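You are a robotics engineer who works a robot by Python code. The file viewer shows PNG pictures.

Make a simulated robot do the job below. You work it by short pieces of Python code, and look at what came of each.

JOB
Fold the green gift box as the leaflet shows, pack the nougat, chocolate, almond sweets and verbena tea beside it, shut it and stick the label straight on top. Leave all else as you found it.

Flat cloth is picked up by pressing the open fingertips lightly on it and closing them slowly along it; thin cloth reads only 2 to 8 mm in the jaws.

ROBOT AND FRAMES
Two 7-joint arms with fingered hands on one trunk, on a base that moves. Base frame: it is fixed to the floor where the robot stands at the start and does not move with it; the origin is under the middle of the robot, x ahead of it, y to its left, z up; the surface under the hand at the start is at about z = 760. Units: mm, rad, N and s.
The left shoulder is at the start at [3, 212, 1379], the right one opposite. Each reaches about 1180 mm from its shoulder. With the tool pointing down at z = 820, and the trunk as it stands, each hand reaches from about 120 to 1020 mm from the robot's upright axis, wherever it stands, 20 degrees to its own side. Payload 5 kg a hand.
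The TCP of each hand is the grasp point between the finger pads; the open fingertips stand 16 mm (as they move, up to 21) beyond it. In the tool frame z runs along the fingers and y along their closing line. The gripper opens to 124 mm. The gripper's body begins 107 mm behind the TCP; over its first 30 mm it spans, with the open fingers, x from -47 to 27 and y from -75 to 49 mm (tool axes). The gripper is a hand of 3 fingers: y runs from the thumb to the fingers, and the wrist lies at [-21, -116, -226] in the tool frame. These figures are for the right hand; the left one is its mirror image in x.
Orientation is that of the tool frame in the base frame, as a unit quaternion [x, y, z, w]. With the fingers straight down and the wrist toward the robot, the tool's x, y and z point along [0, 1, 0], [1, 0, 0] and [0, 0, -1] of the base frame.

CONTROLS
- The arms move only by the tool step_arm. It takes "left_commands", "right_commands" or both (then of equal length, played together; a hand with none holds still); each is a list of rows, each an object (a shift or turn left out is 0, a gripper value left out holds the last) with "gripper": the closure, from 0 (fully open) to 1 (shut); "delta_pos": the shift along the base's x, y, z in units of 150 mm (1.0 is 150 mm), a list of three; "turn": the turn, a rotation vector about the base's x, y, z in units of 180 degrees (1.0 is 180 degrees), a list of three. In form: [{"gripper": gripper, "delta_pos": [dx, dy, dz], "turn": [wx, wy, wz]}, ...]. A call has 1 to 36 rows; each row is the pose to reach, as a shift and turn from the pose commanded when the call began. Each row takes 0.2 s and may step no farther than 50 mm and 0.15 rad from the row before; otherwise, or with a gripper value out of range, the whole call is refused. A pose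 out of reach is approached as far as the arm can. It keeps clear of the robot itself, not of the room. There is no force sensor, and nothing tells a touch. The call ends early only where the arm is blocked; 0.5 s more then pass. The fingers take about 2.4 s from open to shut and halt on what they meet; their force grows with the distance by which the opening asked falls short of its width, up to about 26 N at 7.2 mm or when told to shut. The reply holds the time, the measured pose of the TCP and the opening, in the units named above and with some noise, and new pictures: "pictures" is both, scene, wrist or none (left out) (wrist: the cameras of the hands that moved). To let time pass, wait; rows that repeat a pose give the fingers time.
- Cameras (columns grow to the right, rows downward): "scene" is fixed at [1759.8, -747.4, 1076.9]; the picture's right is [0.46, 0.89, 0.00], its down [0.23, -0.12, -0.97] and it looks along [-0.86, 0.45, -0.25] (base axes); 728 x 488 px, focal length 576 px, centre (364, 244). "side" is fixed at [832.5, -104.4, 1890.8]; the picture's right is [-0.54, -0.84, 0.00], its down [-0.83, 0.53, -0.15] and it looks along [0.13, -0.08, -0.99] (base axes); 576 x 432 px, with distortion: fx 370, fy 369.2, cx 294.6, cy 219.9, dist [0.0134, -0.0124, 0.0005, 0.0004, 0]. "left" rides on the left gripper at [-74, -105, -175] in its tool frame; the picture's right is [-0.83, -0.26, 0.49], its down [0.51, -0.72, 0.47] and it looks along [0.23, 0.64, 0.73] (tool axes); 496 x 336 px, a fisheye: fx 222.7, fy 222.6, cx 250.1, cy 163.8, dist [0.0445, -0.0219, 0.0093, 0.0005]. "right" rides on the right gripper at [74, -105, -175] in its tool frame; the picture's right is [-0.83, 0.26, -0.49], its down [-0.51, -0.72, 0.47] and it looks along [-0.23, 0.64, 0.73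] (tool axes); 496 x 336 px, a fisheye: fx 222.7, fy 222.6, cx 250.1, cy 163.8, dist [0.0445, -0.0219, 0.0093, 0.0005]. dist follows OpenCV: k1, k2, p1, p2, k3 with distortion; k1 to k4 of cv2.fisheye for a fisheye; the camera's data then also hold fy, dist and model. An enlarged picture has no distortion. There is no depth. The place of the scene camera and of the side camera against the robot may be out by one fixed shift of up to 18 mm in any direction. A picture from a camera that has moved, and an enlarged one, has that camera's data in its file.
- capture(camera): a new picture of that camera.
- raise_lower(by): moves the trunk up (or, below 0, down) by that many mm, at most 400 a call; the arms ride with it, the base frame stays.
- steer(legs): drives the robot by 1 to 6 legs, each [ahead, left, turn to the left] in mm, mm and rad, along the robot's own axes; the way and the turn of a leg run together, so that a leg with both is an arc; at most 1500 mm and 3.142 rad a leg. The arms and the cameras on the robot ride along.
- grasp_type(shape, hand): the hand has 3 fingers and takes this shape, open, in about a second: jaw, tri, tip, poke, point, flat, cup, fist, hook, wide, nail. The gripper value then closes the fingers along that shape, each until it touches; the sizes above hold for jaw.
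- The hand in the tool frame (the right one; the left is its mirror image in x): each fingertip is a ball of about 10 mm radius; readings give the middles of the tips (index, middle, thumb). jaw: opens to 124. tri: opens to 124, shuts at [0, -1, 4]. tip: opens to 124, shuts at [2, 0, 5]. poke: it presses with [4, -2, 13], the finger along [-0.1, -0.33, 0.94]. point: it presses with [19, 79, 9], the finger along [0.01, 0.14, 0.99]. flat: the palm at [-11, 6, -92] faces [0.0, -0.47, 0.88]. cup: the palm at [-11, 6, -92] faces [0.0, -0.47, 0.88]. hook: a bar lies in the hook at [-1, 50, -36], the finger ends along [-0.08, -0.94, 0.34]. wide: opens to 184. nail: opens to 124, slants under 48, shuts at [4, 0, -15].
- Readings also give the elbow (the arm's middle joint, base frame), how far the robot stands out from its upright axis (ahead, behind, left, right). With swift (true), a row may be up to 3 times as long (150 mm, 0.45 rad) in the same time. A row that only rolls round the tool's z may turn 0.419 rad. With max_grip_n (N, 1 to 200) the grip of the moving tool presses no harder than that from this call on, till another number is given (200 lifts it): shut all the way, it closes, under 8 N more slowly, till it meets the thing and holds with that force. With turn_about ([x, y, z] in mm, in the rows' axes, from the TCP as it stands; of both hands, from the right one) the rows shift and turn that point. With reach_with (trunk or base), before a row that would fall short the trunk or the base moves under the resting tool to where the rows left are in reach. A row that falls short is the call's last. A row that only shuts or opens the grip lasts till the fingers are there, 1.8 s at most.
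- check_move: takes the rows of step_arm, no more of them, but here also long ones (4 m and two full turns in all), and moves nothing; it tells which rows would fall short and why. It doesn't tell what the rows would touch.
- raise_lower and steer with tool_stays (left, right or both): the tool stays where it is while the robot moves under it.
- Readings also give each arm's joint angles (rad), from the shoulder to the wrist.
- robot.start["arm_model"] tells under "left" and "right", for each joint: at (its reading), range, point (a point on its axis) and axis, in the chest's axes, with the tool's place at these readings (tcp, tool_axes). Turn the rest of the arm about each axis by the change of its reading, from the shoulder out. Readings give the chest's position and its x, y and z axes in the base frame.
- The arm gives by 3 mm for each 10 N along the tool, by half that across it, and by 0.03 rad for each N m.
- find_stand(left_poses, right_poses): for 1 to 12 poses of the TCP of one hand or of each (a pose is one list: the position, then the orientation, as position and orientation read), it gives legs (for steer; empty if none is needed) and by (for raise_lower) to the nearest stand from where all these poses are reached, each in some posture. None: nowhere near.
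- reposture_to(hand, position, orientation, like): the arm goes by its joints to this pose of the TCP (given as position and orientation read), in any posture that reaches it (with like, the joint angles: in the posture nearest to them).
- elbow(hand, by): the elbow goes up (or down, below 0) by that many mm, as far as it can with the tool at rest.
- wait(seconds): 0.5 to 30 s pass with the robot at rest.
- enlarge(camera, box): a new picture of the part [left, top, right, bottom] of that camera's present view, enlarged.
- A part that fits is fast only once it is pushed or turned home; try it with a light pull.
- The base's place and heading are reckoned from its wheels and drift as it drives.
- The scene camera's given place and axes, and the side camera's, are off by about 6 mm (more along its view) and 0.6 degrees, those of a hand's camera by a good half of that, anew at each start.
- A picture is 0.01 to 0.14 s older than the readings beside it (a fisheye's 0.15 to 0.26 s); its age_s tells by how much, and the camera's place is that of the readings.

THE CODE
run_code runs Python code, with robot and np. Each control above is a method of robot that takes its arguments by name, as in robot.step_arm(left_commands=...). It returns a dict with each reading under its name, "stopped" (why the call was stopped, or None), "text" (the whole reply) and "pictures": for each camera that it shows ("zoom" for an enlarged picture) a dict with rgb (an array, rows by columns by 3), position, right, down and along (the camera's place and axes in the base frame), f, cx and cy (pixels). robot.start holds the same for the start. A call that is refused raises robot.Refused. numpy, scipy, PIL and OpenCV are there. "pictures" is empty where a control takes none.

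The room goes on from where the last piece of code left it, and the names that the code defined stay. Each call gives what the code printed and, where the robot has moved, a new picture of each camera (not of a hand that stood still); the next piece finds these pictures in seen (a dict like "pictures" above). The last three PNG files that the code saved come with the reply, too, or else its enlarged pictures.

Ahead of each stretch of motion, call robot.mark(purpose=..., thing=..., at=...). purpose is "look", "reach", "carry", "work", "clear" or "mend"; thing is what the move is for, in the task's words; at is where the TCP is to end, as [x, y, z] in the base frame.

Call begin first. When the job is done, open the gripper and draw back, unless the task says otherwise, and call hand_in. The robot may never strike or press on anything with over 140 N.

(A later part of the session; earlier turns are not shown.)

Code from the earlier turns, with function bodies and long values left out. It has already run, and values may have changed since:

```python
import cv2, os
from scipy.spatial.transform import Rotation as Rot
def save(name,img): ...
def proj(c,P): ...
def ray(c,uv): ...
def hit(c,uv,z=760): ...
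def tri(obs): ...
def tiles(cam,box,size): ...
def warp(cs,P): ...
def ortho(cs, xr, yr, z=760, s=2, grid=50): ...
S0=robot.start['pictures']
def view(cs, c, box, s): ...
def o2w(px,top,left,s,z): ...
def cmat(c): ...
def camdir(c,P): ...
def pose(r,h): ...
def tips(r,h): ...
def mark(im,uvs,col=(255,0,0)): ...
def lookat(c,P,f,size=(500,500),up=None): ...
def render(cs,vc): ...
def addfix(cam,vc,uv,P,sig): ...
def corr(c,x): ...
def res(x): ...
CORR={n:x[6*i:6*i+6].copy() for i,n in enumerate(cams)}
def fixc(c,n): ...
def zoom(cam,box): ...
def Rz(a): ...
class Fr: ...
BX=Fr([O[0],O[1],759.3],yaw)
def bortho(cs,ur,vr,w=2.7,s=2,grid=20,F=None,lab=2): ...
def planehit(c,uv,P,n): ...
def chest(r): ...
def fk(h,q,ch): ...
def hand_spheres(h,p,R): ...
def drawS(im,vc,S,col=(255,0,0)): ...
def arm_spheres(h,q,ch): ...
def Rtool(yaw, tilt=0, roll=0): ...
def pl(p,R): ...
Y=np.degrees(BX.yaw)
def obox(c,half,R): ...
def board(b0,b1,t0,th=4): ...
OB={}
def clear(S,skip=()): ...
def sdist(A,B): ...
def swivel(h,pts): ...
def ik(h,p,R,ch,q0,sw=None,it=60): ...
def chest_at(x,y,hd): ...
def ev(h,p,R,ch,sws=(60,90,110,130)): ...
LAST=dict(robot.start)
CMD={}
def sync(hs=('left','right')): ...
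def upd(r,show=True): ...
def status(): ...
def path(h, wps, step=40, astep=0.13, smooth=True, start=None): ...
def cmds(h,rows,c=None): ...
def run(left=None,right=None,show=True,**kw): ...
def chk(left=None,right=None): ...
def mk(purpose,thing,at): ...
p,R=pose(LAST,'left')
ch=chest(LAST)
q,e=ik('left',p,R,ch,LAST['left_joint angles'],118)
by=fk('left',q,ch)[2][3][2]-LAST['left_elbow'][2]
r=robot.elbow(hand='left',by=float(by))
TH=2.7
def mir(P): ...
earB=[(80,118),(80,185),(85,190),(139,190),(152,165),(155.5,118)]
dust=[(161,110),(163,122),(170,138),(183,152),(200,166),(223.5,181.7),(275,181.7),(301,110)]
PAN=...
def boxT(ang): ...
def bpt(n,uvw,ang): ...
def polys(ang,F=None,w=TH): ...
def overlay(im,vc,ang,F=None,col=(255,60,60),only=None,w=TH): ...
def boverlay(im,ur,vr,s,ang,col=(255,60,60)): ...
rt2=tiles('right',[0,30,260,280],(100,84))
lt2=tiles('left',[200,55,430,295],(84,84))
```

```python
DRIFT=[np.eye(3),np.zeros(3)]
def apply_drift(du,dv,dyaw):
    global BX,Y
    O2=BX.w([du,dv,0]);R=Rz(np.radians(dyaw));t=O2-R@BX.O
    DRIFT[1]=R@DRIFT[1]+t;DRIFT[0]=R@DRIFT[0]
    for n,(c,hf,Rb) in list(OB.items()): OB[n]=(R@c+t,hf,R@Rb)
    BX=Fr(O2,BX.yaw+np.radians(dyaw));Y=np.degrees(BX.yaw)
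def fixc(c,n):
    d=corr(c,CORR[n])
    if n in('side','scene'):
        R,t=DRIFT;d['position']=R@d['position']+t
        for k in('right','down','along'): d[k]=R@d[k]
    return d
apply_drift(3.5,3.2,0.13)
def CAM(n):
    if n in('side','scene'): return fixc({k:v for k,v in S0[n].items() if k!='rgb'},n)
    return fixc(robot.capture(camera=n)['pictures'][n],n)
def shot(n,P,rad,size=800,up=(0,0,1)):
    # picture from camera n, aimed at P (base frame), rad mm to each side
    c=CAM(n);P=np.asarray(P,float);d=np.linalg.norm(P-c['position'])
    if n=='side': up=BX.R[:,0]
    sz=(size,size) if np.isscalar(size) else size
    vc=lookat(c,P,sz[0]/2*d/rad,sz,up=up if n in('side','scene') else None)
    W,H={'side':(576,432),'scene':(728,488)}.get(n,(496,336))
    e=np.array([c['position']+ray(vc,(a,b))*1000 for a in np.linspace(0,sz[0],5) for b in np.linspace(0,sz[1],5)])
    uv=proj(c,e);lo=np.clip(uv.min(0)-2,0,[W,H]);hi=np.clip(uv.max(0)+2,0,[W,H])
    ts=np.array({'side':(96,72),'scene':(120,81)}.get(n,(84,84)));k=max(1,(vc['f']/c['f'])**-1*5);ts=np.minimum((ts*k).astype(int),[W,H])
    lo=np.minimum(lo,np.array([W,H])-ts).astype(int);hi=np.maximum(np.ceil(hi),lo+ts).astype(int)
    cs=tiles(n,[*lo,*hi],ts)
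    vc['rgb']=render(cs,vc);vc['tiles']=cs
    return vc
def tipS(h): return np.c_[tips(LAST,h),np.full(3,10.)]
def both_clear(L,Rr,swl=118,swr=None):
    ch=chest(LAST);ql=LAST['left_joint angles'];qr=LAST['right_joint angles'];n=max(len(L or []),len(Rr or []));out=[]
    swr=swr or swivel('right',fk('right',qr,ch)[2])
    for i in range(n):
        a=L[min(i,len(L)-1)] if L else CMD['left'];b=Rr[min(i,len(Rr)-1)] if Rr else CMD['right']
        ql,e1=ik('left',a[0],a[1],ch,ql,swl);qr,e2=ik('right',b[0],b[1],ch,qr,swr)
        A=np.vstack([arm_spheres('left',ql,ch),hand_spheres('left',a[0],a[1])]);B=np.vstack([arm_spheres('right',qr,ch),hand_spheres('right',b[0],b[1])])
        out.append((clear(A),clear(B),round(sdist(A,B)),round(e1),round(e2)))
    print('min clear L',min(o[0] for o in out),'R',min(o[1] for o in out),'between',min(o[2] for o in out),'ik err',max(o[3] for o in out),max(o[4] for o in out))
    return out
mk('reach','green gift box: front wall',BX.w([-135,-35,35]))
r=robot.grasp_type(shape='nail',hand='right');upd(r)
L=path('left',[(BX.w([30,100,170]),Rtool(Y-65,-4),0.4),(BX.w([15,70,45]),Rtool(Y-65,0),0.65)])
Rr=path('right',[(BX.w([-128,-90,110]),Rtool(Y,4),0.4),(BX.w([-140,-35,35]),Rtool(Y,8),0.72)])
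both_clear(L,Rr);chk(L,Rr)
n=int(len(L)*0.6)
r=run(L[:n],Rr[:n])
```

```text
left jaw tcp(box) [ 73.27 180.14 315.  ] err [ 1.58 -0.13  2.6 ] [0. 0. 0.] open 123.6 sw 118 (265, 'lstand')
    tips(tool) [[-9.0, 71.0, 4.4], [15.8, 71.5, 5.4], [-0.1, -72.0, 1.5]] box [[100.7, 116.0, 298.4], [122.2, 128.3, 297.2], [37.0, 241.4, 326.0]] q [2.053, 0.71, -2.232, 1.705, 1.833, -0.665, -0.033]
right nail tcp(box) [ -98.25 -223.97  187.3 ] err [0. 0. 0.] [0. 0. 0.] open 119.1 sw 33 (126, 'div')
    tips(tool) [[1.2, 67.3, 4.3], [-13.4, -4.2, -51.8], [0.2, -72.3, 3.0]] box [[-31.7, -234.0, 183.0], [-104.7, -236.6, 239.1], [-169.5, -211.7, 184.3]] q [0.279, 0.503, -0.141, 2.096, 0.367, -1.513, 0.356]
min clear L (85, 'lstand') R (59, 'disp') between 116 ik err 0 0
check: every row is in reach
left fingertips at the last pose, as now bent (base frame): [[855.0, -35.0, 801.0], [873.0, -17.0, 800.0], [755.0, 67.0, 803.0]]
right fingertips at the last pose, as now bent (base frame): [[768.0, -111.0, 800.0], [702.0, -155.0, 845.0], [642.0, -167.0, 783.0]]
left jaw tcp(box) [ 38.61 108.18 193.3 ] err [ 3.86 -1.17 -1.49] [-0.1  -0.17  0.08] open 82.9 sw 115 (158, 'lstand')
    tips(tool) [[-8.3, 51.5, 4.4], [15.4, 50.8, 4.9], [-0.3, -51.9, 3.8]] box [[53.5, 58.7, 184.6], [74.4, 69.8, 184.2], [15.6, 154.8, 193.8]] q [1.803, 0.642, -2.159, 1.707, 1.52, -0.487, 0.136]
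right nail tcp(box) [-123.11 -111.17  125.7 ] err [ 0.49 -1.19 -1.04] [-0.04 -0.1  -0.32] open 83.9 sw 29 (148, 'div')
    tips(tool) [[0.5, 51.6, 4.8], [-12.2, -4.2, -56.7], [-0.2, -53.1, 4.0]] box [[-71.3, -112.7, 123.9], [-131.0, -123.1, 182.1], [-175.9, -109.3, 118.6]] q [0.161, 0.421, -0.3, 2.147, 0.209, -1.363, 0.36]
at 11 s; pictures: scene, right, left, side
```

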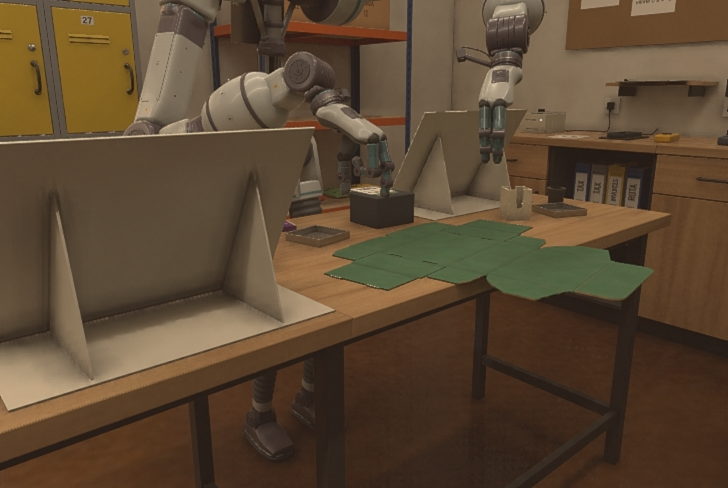

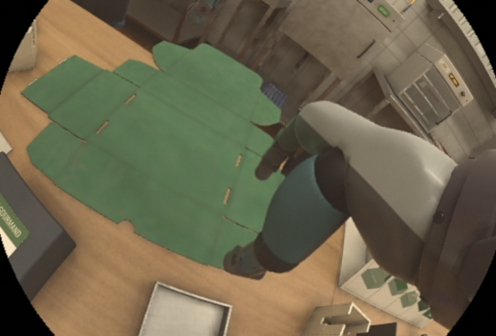

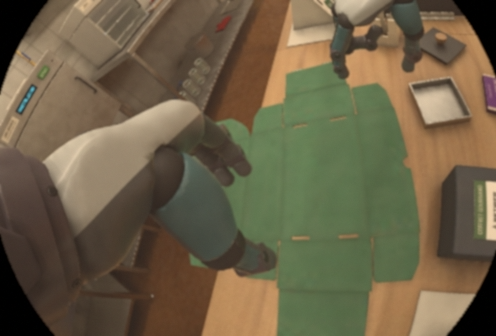

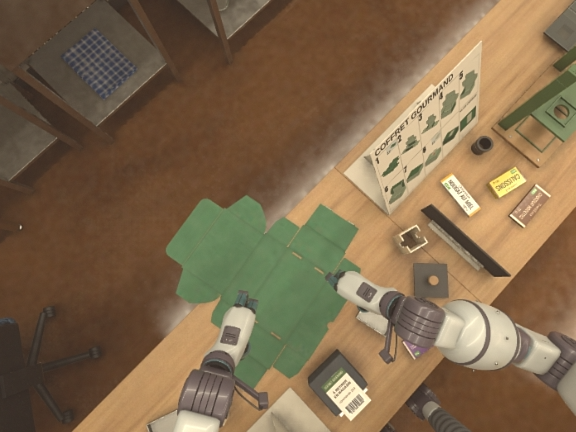

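```python
r=run(L[n:],Rr[n:])
print(LAST['right_elbow'],LAST['left_elbow'],LAST['chest position'])
tp=tips(LAST,'right')
vc=shot('left',(tp[0]+tp[2])/2+[0,0,30],90);save('a.png',drawS(vc['rgb'].copy(),vc,tipS('right')))
vc=shot('scene',(tp[0]+tp[2])/2+[0,0,30],90);save('b.png',drawS(vc['rgb'].copy(),vc,tipS('right')))
```

```text
left jaw tcp(box) [18.76 67.84 45.2 ] err [ 3.76 -2.16  0.2 ] [ 0.12 -0.11 -0.11] open 44.0 sw 113 (81, 'lstand')
    tips(tool) [[-7.9, 29.5, 4.6], [14.9, 31.0, 5.1], [0.3, -31.8, 3.4]] box [[24.0, 37.8, 40.5], [45.3, 46.0, 40.1], [5.7, 96.8, 41.8]] q [1.532, 0.553, -2.129, 1.567, 1.134, -0.307, 0.372]
right nail tcp(box) [-137.48  -35.76   35.3 ] err [ 2.52 -0.76  0.3 ] [-0.11 -0.17 -0.05] open 34.7 sw 22 (60, 'disp')
    tips(tool) [[4.2, 27.1, -15.1], [-12.5, -3.5, -56.5], [2.6, -28.2, -16.5]] box [[-112.8, -31.5, 54.1], [-149.0, -48.1, 90.8], [-167.7, -33.1, 47.6]] q [0.03, 0.332, -0.414, 2.054, -0.012, -1.093, 0.396]
[261.3, -512.8, 920.3] [482.7, 356.7, 1295.6] [164.2, -171.4, 1382.1]
at 13 s; pictures: scene, right, left, side, a.png, b.png
```

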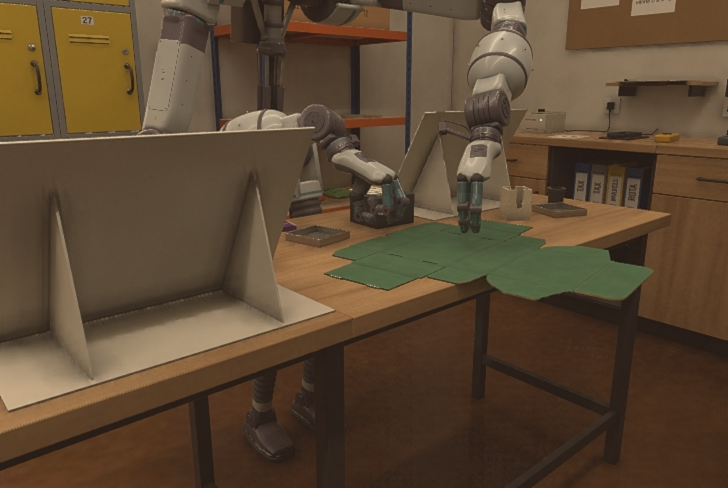

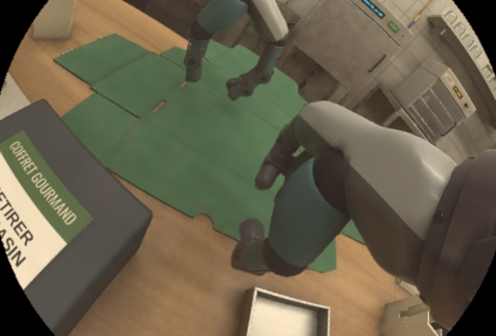

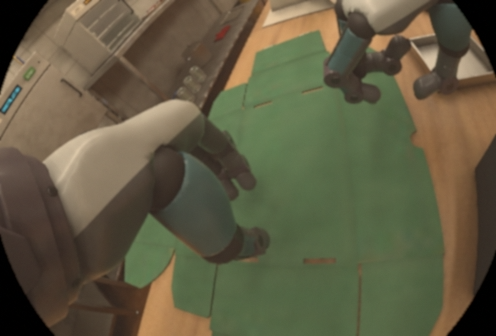

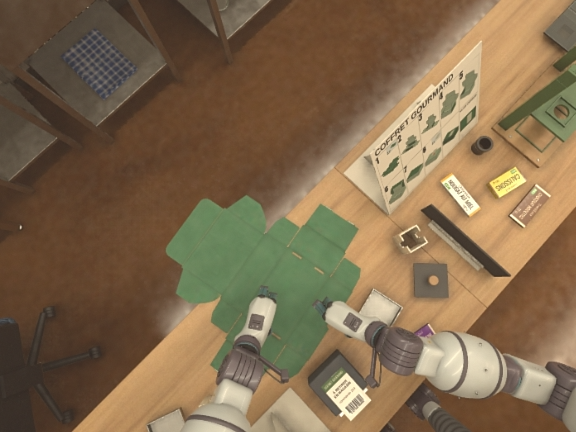

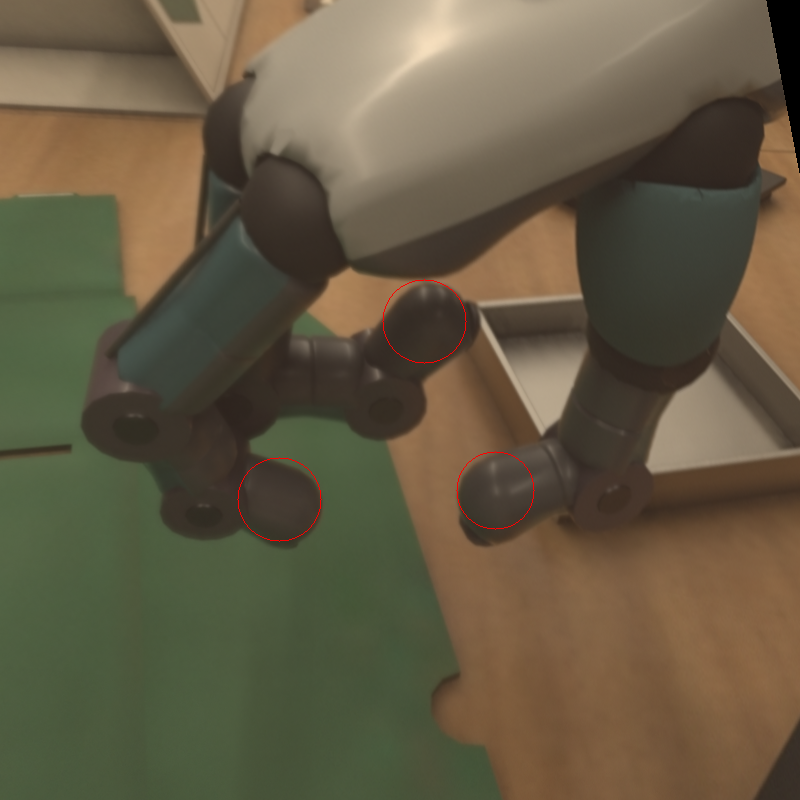

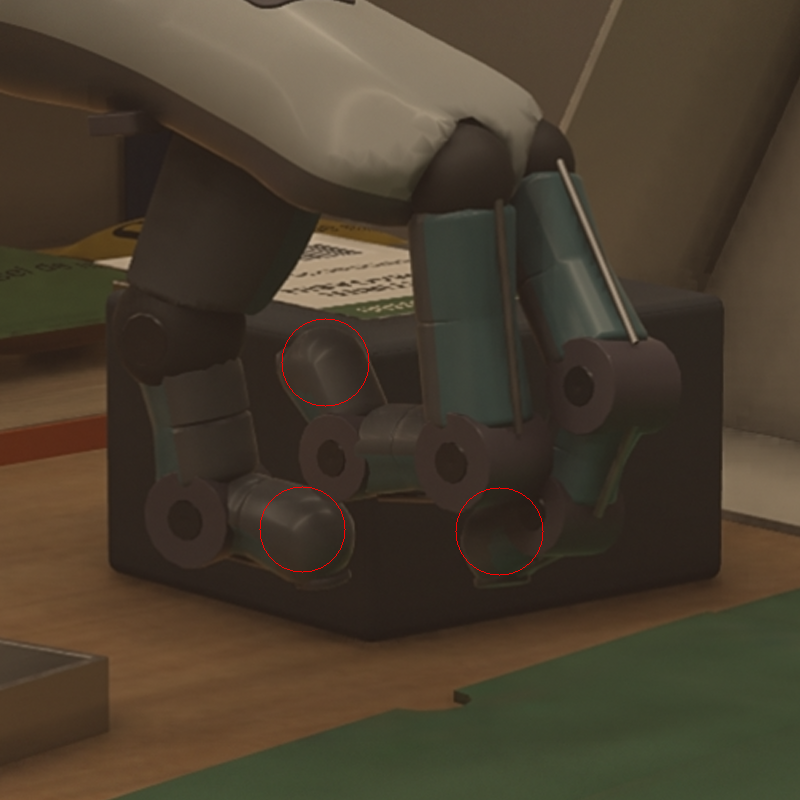

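```python
sync()
vc=shot('scene',tp[2],35);save('a.png',drawS(vc['rgb'].copy(),vc,tipS('right')));VA=vc
vc=shot('left',tp[2],35);save('b.png',drawS(vc['rgb'].copy(),vc,tipS('right')));VB=vc
vc=shot('right',BX.w([-150,-30,10]),70);save('c.png',overlay(drawS(vc['rgb'].copy(),vc,tipS('right')),vc,{}))
for v in(VA,VB): print(v['right']@BX.R,v['down']@BX.R,v['along']@BX.R)
```

```text
[0.78 0.62 0.  ] [ 0.13 -0.16 -0.98] [-0.61  0.77 -0.21]
[-0.95  0.26  0.16] [ 0.07  0.7  -0.71] [-0.3  -0.66 -0.69]
at 13 s; pictures: a.png, b.png, c.png
```

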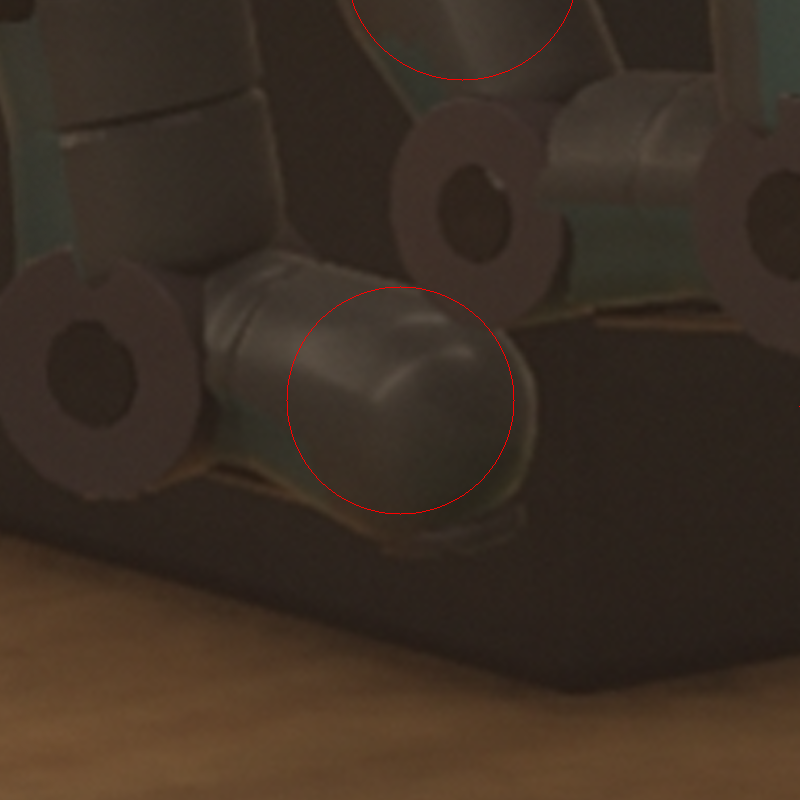

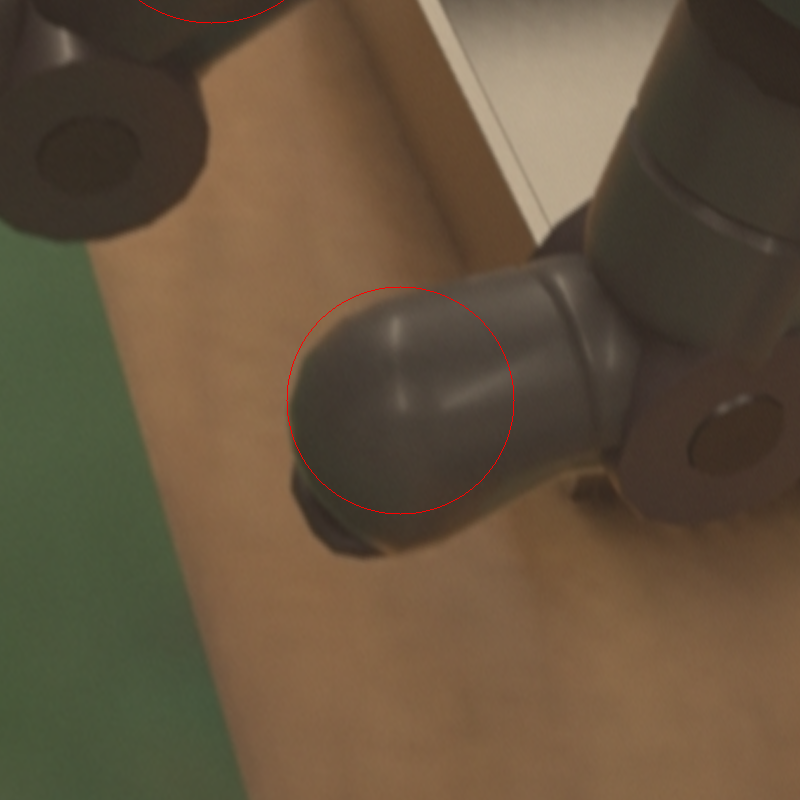

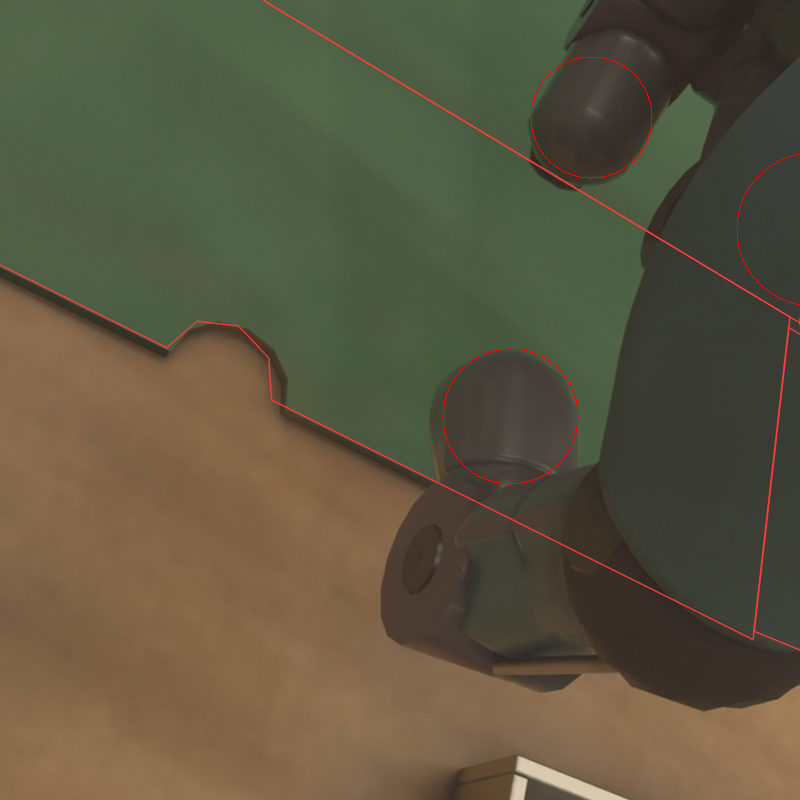

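```python
def at_tip(h,idx,Pb,R,tl=None):
    # TCP such that fingertip idx stands at box point Pb
    t=np.array(LAST[h+'_fingertips'][idx] if tl is None else tl)
    return BX.w(Pb)-R@t
RF=Rtool(Y,8)
L=path('left',[(BX.w([18,68,22]),Rtool(Y-65,0)),(BX.w([18,68,14.5]),)],step=12)
Rr=path('right',[(at_tip('right',2,[-173,-33,20],RF),RF),(at_tip('right',2,[-173,-33,13.5],RF),)],step=12)
mk('reach','green gift box: front wall',Rr[-1][0])
r=run(L,Rr)
tp=tips(LAST,'right')
vc=shot('scene',tp[2]+[10,0,0],40);save('a.png',drawS(vc['rgb'].copy(),vc,tipS('right')))
vc=shot('left',tp[2]+[10,0,0],40);save('b.png',overlay(drawS(vc['rgb'].copy(),vc,tipS('right')),vc,{}))
```

```text
left jaw tcp(box) [15.3  68.13 19.8 ] err [-2.7   0.13  5.3 ] [ 0.   -0.11 -0.11] open 44.5 sw 113 (67, 'lstand')
    tips(tool) [[-7.9, 29.5, 4.6], [14.9, 31.0, 5.1], [0.3, -31.8, 3.4]] box [[20.6, 38.0, 15.2], [41.9, 46.3, 14.8], [2.2, 97.1, 16.4]] q [1.485, 0.539, -2.124, 1.524, 1.119, -0.284, 0.365]
right nail tcp(box) [-146.6   -36.19    0.3 ] err [-3.82 -0.59 -0.79] [-0.11 -0.17 -0.05] open 34.7 sw 21 (38, 'tray')
    tips(tool) [[4.2, 27.1, -15.1], [-12.5, -3.5, -56.5], [2.6, -28.2, -16.5]] box [[-121.9, -32.0, 19.1], [-158.1, -48.6, 55.8], [-176.9, -33.5, 12.6]] q [-0.002, 0.326, -0.417, 1.997, -0.037, -1.012, 0.405]
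at 14 s; pictures: scene, right, left, side, a.png, b.png
```

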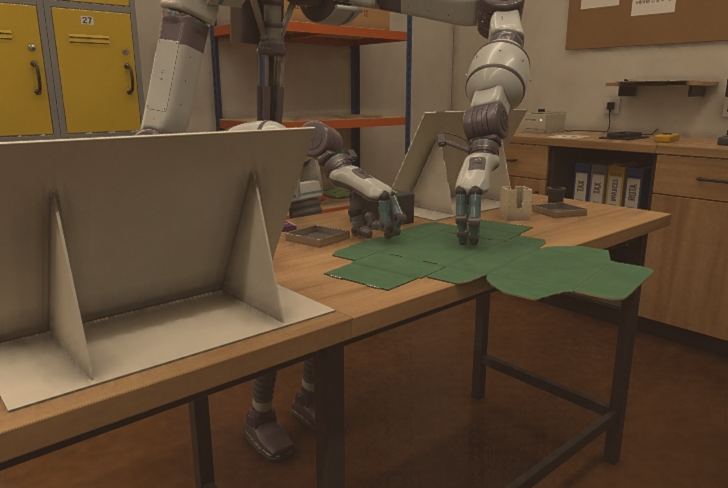

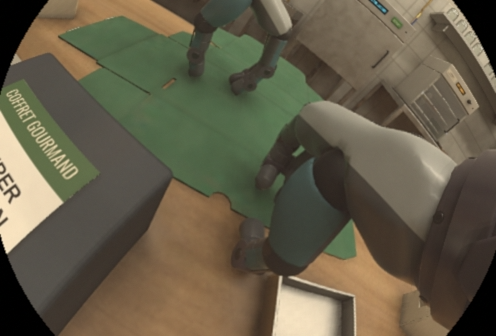

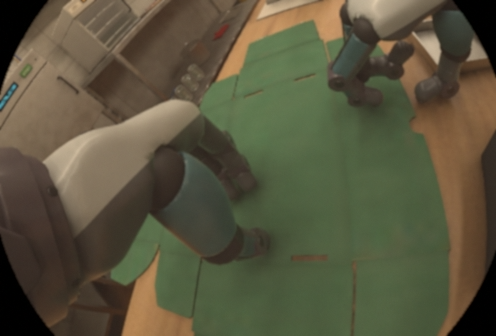

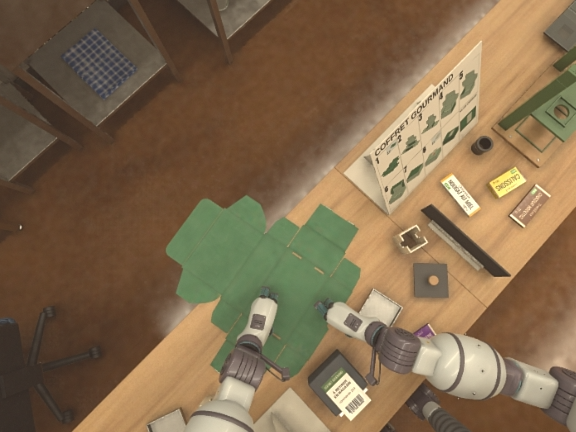

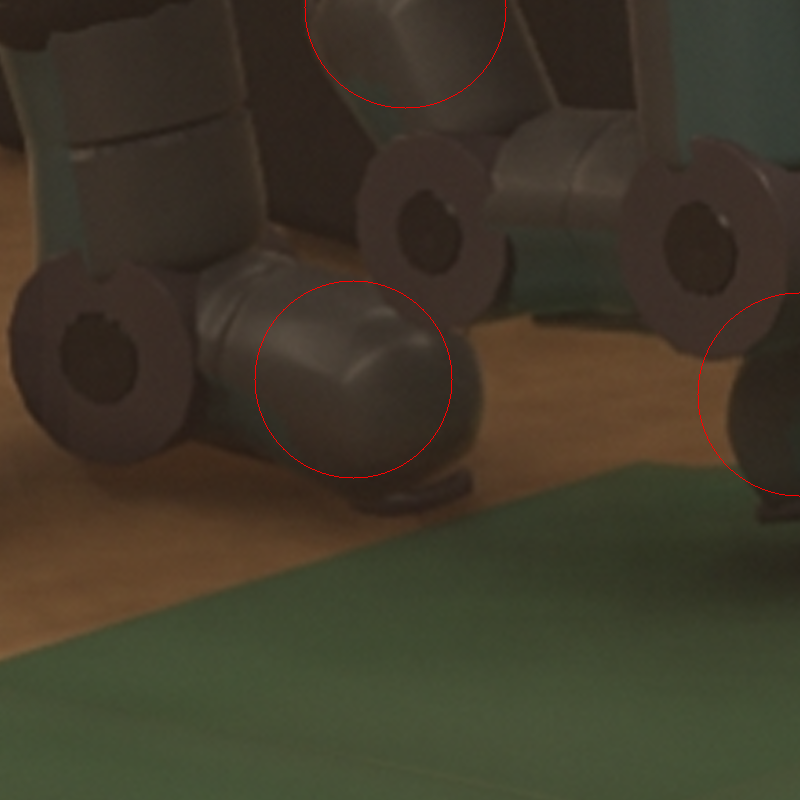

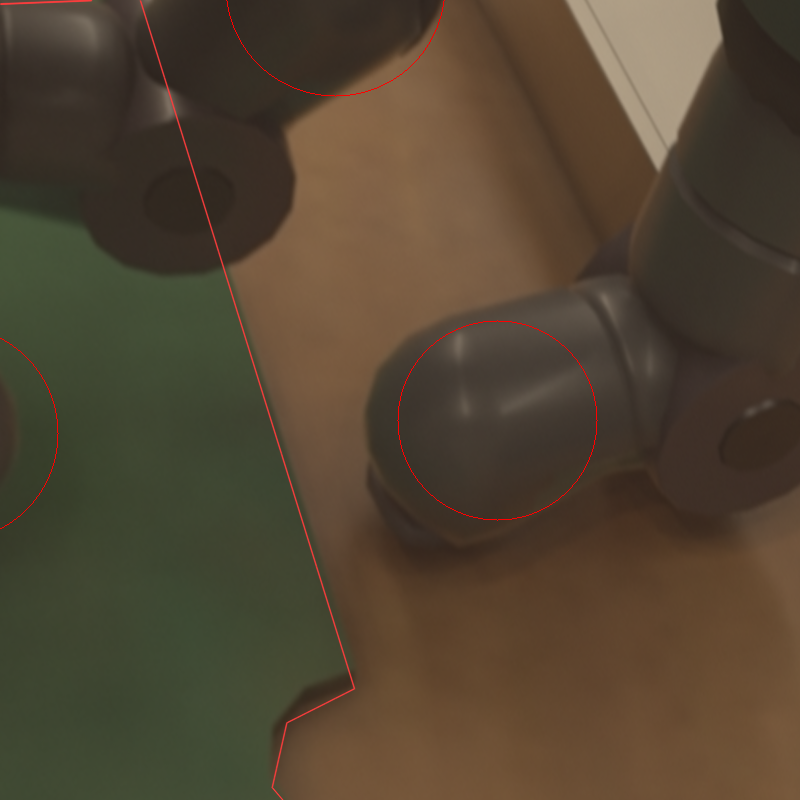

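```python
for h in('left','right'):
    p,R,_,_=fk(h,LAST[h+'_joint angles'],chest(LAST));print(h,'fk',BX.b(p),'read',BX.b(LAST[h+'_position']),'cmd',BX.b(CMD[h][0]))
    for i in range(3):
        c=robot.capture(camera=h)['pictures'][h];print('   cam',c['position'],(c['position']-LAST[h+'_position'])@pose(LAST,h)[1])
r=robot.wait(seconds=0.5);upd(r)
for h in('left','right'):
    p,R,_,_=fk(h,LAST[h+'_joint angles'],chest(LAST));print(h,'fk',BX.b(p),'read',BX.b(LAST[h+'_position']),'cmd',BX.b(CMD[h][0]))
tp=tips(LAST,'left')
vc=shot('scene',tp.mean(0),50);save('a.png',drawS(vc['rgb'].copy(),vc,tipS('left')))
vc=shot('right',tp.mean(0),60);save('b.png',drawS(vc['rgb'].copy(),vc,tipS('left')))
```

```text
left fk [17.12 67.16 19.44] read [15.3  68.13 19.8 ] cmd [18.  68.  14.5]
   cam [681.1  32.2 952.6] [ -73.56 -104.85 -173.72]
   cam [681.1  32.2 952.6] [ -73.56 -104.85 -173.72]
   cam [681.1  32.2 952.6] [ -73.56 -104.85 -173.72]
right fk [-145.05  -37.07   -1.13] read [-146.6   -36.19    0.3 ] cmd [-142.78  -35.6     1.09]
   cam [ 554.2 -124.4  916.3] [  74.35 -104.23 -173.42]
   cam [ 554.2 -124.4  916.3] [  74.35 -104.23 -173.42]
   cam [ 554.2 -124.4  916.3] [  74.35 -104.23 -173.42]
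left jaw tcp(box) [15.56 68.24 20.3 ] err [-2.44  0.24  5.8 ] [ 0.   -0.11  0.14] open 41.5 sw 113 (68, 'lstand')
    tips(tool) [[-7.9, 29.5, 4.6], [14.9, 31.0, 5.1], [0.0, -32.2, 3.4]] box [[20.9, 38.2, 15.7], [42.2, 46.5, 15.3], [1.9, 97.4, 16.9]] q [1.485, 0.541, -2.121, 1.525, 1.115, -0.288, 0.368]
right nail tcp(box) [-146.73  -36.25    0.1 ] err [-3.95 -0.65 -0.99] [-0.11 -0.17 -0.05] open 34.7 sw 22 (38, 'tray')
    tips(tool) [[4.2, 27.1, -15.1], [-12.5, -3.5, -56.5], [3.5, -28.1, -16.9]] box [[-122.0, -32.0, 18.9], [-158.2, -48.6, 55.6], [-176.9, -32.7, 12.8]] q [-0.002, 0.328, -0.417, 1.997, -0.035, -1.012, 0.405]
left fk [17.88 68.09 19.34] read [15.56 68.24 20.3 ] cmd [18.  68.  14.5]
right fk [-145.76  -37.55   -2.32] read [-146.73  -36.25    0.1 ] cmd [-142.78  -35.6     1.09]
at 15 s; pictures: scene, side, a.png, b.png
```

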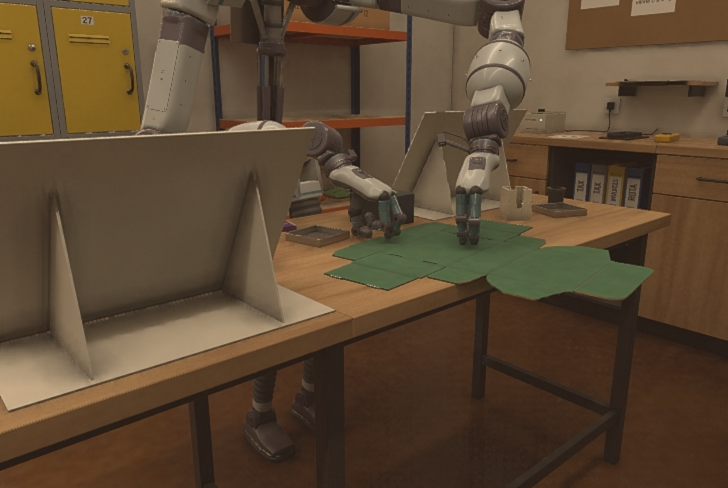

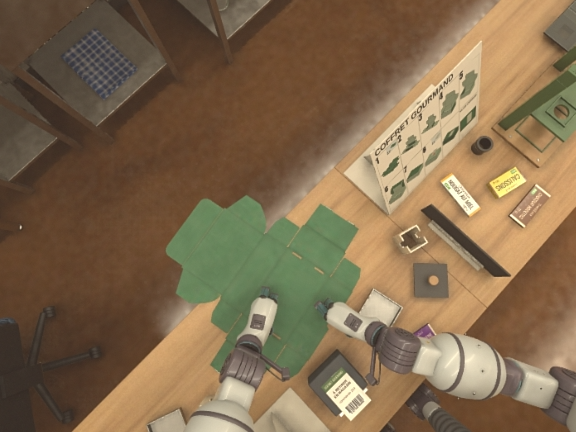

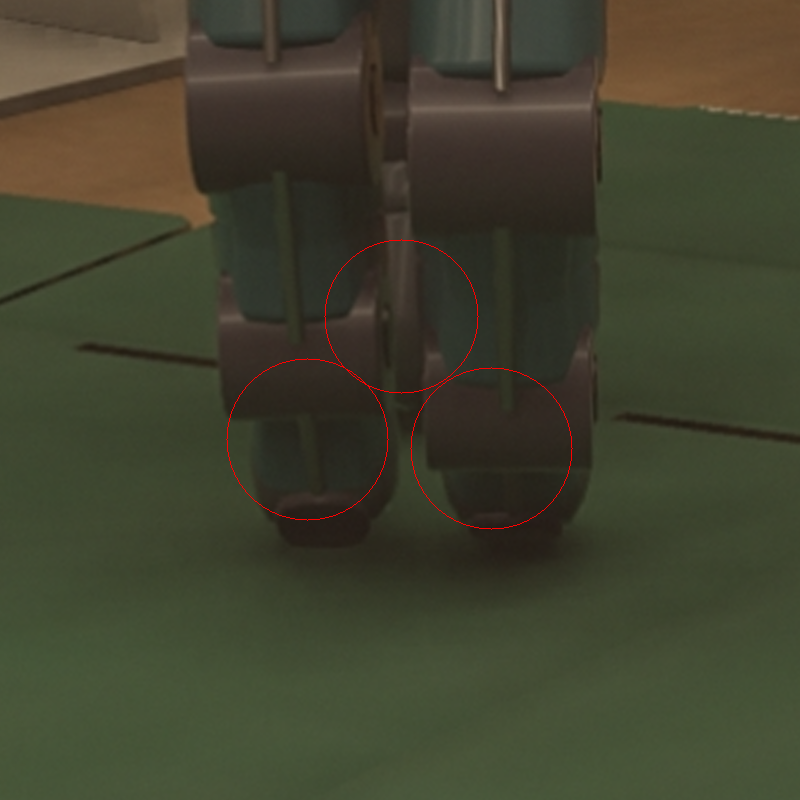

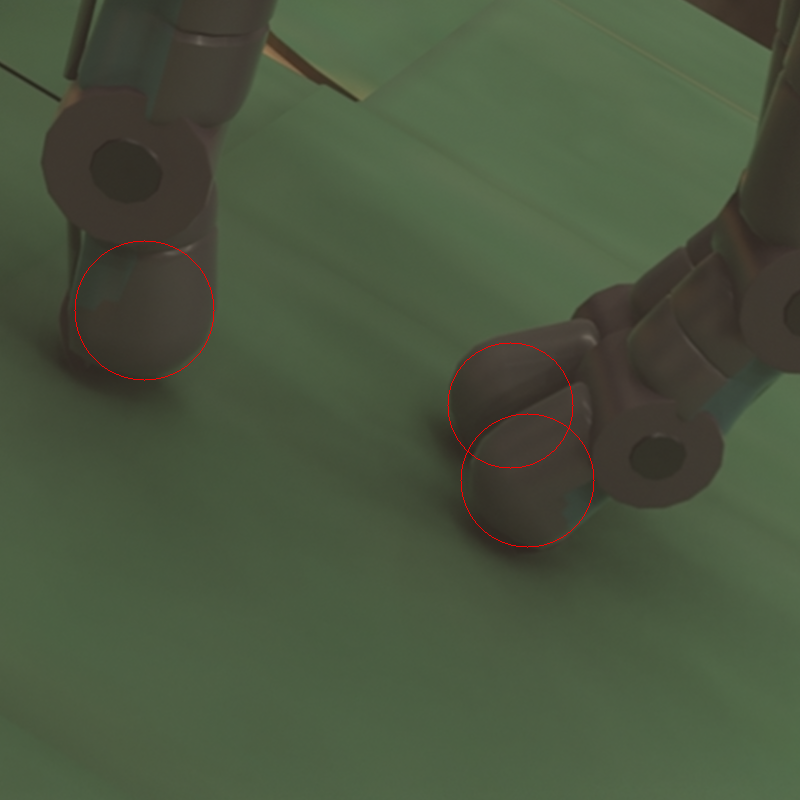

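```python
def rel(h,d): return CMD[h][0]+BX.R@np.array(d,float)
Rr=path('right',[(rel('right',[3,0,-1.3]),),(rel('right',[11,0,-1.3]),)],step=4)
mk('work','green gift box: front wall',Rr[-1][0])
r=run(None,Rr)
tp=tips(LAST,'right')
vc=shot('scene',tp[2]+[10,0,0],60);save('a.png',overlay(drawS(vc['rgb'].copy(),vc,tipS('right')),vc,{}))
vc=shot('right',BX.w([-150,0,0]),70);save('b.png',overlay(drawS(vc['rgb'].copy(),vc,tipS('right')),vc,{}))
```

```text
left jaw tcp(box) [15.07 68.12 20.  ] err [-2.93  0.12  5.5 ] [-0.11 -0.    0.25] open 44.2 sw 114 (67, 'lstand')
    tips(tool) [[-8.8, 31.2, 4.7], [14.9, 31.0, 5.1], [-0.2, -31.8, 2.4]] box [[20.4, 36.1, 15.4], [41.8, 46.4, 14.9], [1.3, 96.8, 17.5]] q [1.489, 0.538, -2.131, 1.525, 1.103, -0.283, 0.391]
right nail tcp(box) [-135.92  -35.67    0.3 ] err [-4.14 -0.07  0.51] [-0.17 -0.08 -0.06] open 35.1 sw 21 (39, 'tray')
    tips(tool) [[4.2, 27.1, -15.1], [-12.5, -3.5, -56.5], [2.3, -29.7, -16.2]] box [[-111.2, -31.4, 19.0], [-147.3, -48.0, 55.8], [-167.6, -33.3, 12.2]] q [0.023, 0.319, -0.421, 1.977, -0.03, -1.019, 0.4]
at 16 s; pictures: scene, right, side, a.png, b.png
```

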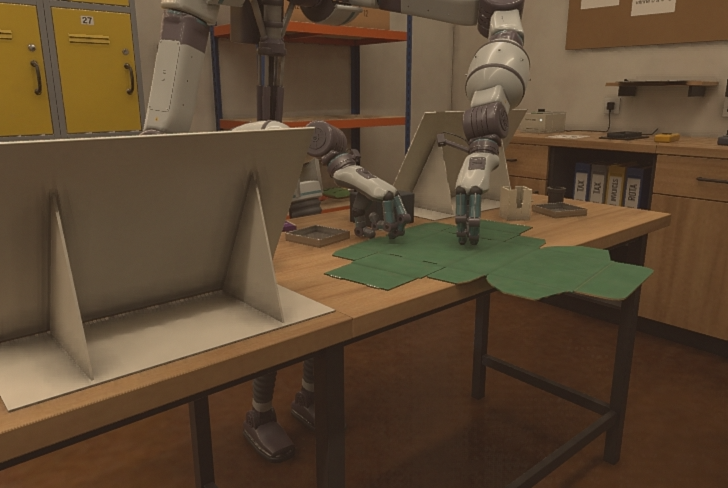

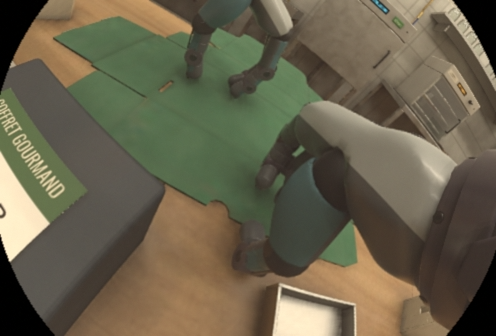

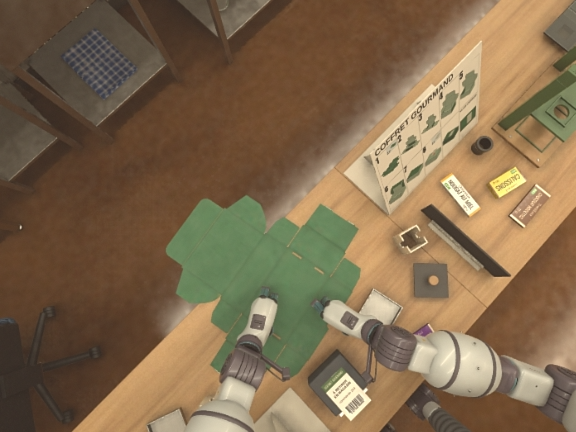

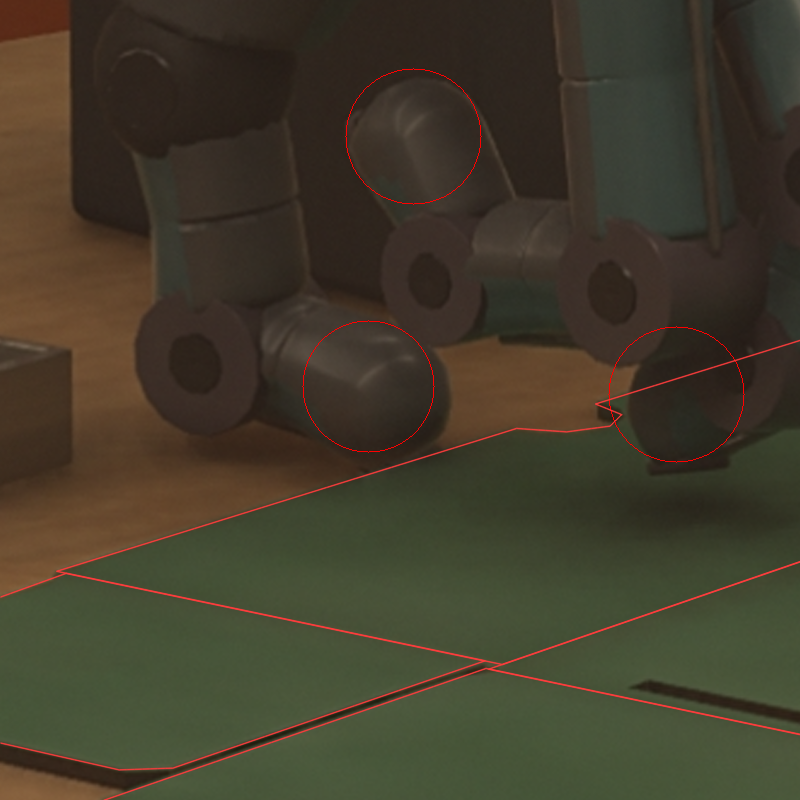

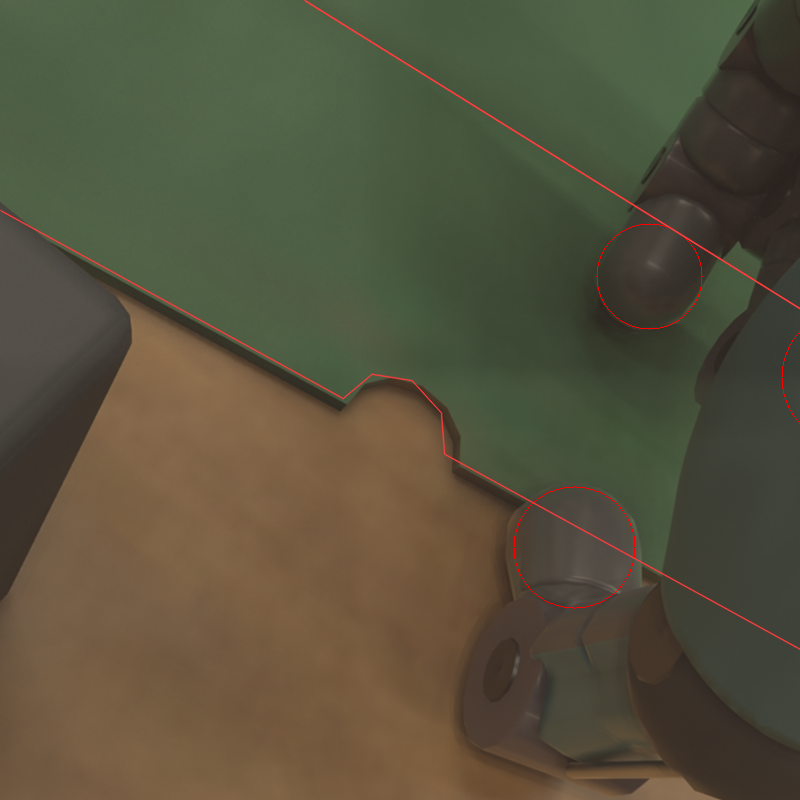

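```python
Rr=path('right',[(rel('right',[2,0,0]),),(rel('right',[3,0,4]),),(rel('right',[4,0,10]),)],step=2.5)
r=run(None,Rr)
tp=tips(LAST,'right')
vc=shot('scene',tp[2]+[10,0,0],60);save('a.png',overlay(drawS(vc['rgb'].copy(),vc,tipS('right')),vc,{}))
vc=shot('right',BX.w([-150,0,0]),70);save('b.png',overlay(drawS(vc['rgb'].copy(),vc,tipS('right')),vc,{}))
```

```text
left jaw tcp(box) [16.81 69.11 20.6 ] err [-1.19  1.11  6.1 ] [0.11 0.12 0.14] open 43.1 sw 114 (68, 'lstand')
    tips(tool) [[-8.8, 32.1, 5.2], [14.9, 31.0, 5.1], [1.9, -32.1, 3.7]] box [[22.5, 36.3, 15.3], [43.5, 47.4, 15.4], [4.9, 99.0, 17.0]] q [1.492, 0.536, -2.135, 1.525, 1.108, -0.283, 0.386]
right nail tcp(box) [-129.76  -34.51   10.  ] err [-1.98  1.09  0.21] [-0.2  -0.24 -0.06] open 34.6 sw 21 (50, 'tray')
    tips(tool) [[4.2, 27.1, -15.1], [-12.5, -3.5, -56.5], [3.7, -26.8, -17.5]] box [[-105.1, -30.3, 28.8], [-141.3, -46.8, 65.5], [-158.8, -30.7, 23.5]] q [0.037, 0.316, -0.419, 1.99, -0.024, -1.04, 0.396]
at 18 s; pictures: scene, right, side, a.png, b.png
```

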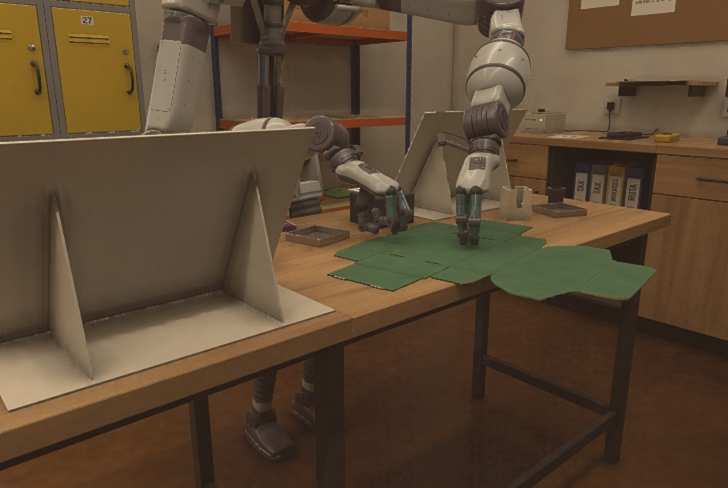

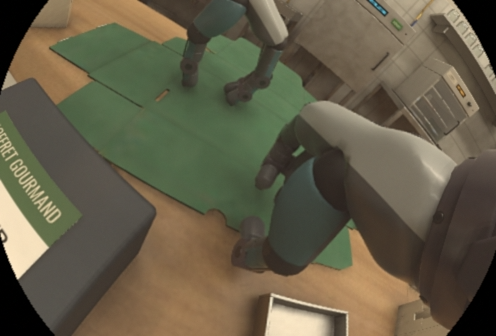

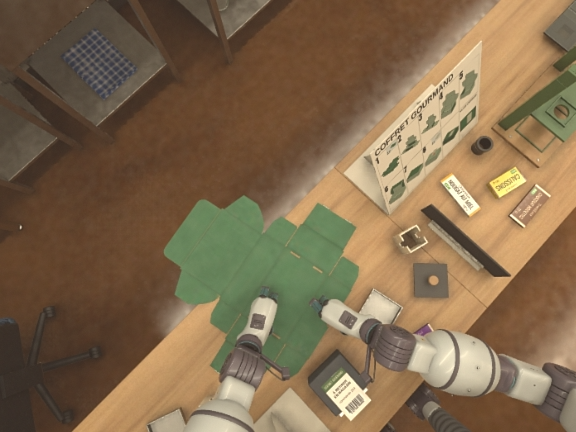

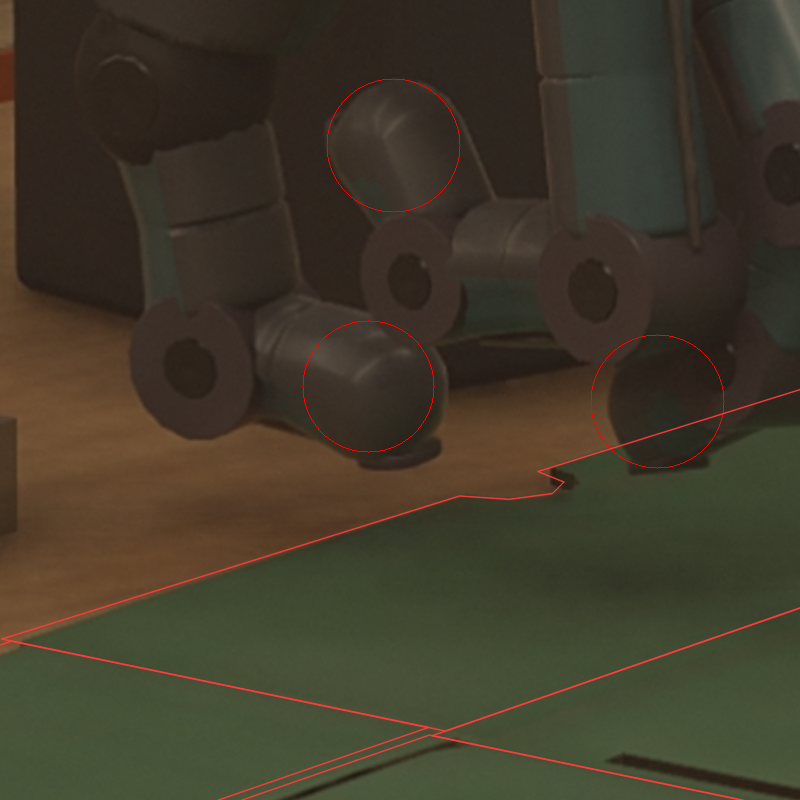

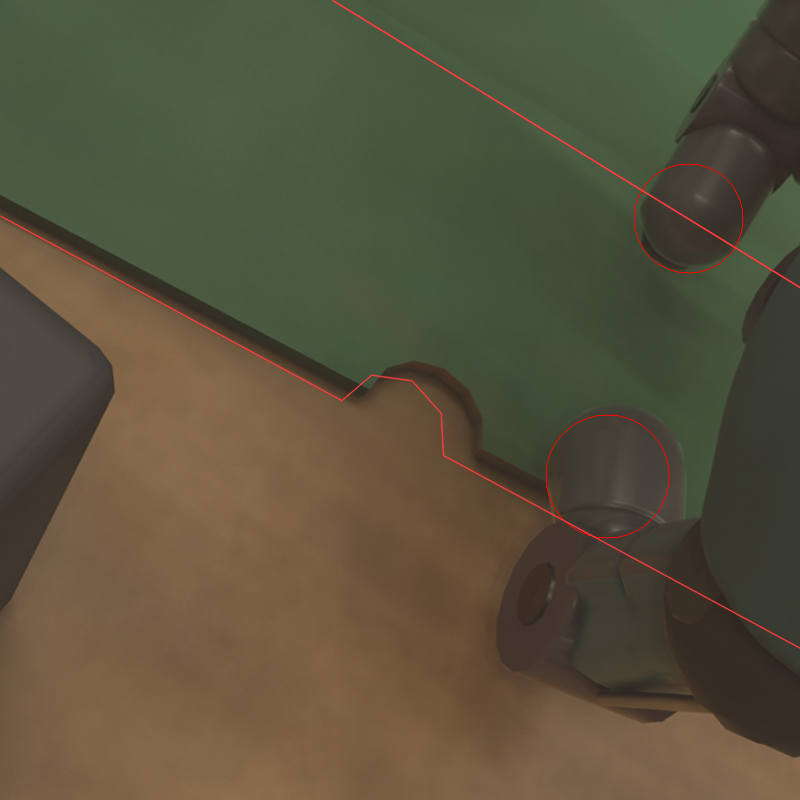

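```python
def sidetiles(ur,vr,w=0):
    c=CAM('side');P=BX.w([[a,b,z] for a in ur for b in vr for z in (0,w)]);uv=proj(c,P)
    lo=np.clip(uv.min(0)-3,0,[480,360]).astype(int);hi=np.clip(uv.max(0)+3,lo+[96,72],[576,432]).astype(int)
    return tiles('side',[*lo,*hi],(96,72))
ts=sidetiles((-180,400),(-310,310))
save('a.png',boverlay(bortho(ts,(-180,400),(-310,310),s=2.5,grid=0),(-180,400),(-310,310),2.5,{}))
vc=shot('scene',BX.w([-110,-150,0]),80,size=(1200,600));save('b.png',vc['rgb'])
```

```text
at 18 s; pictures: a.png, b.png
```

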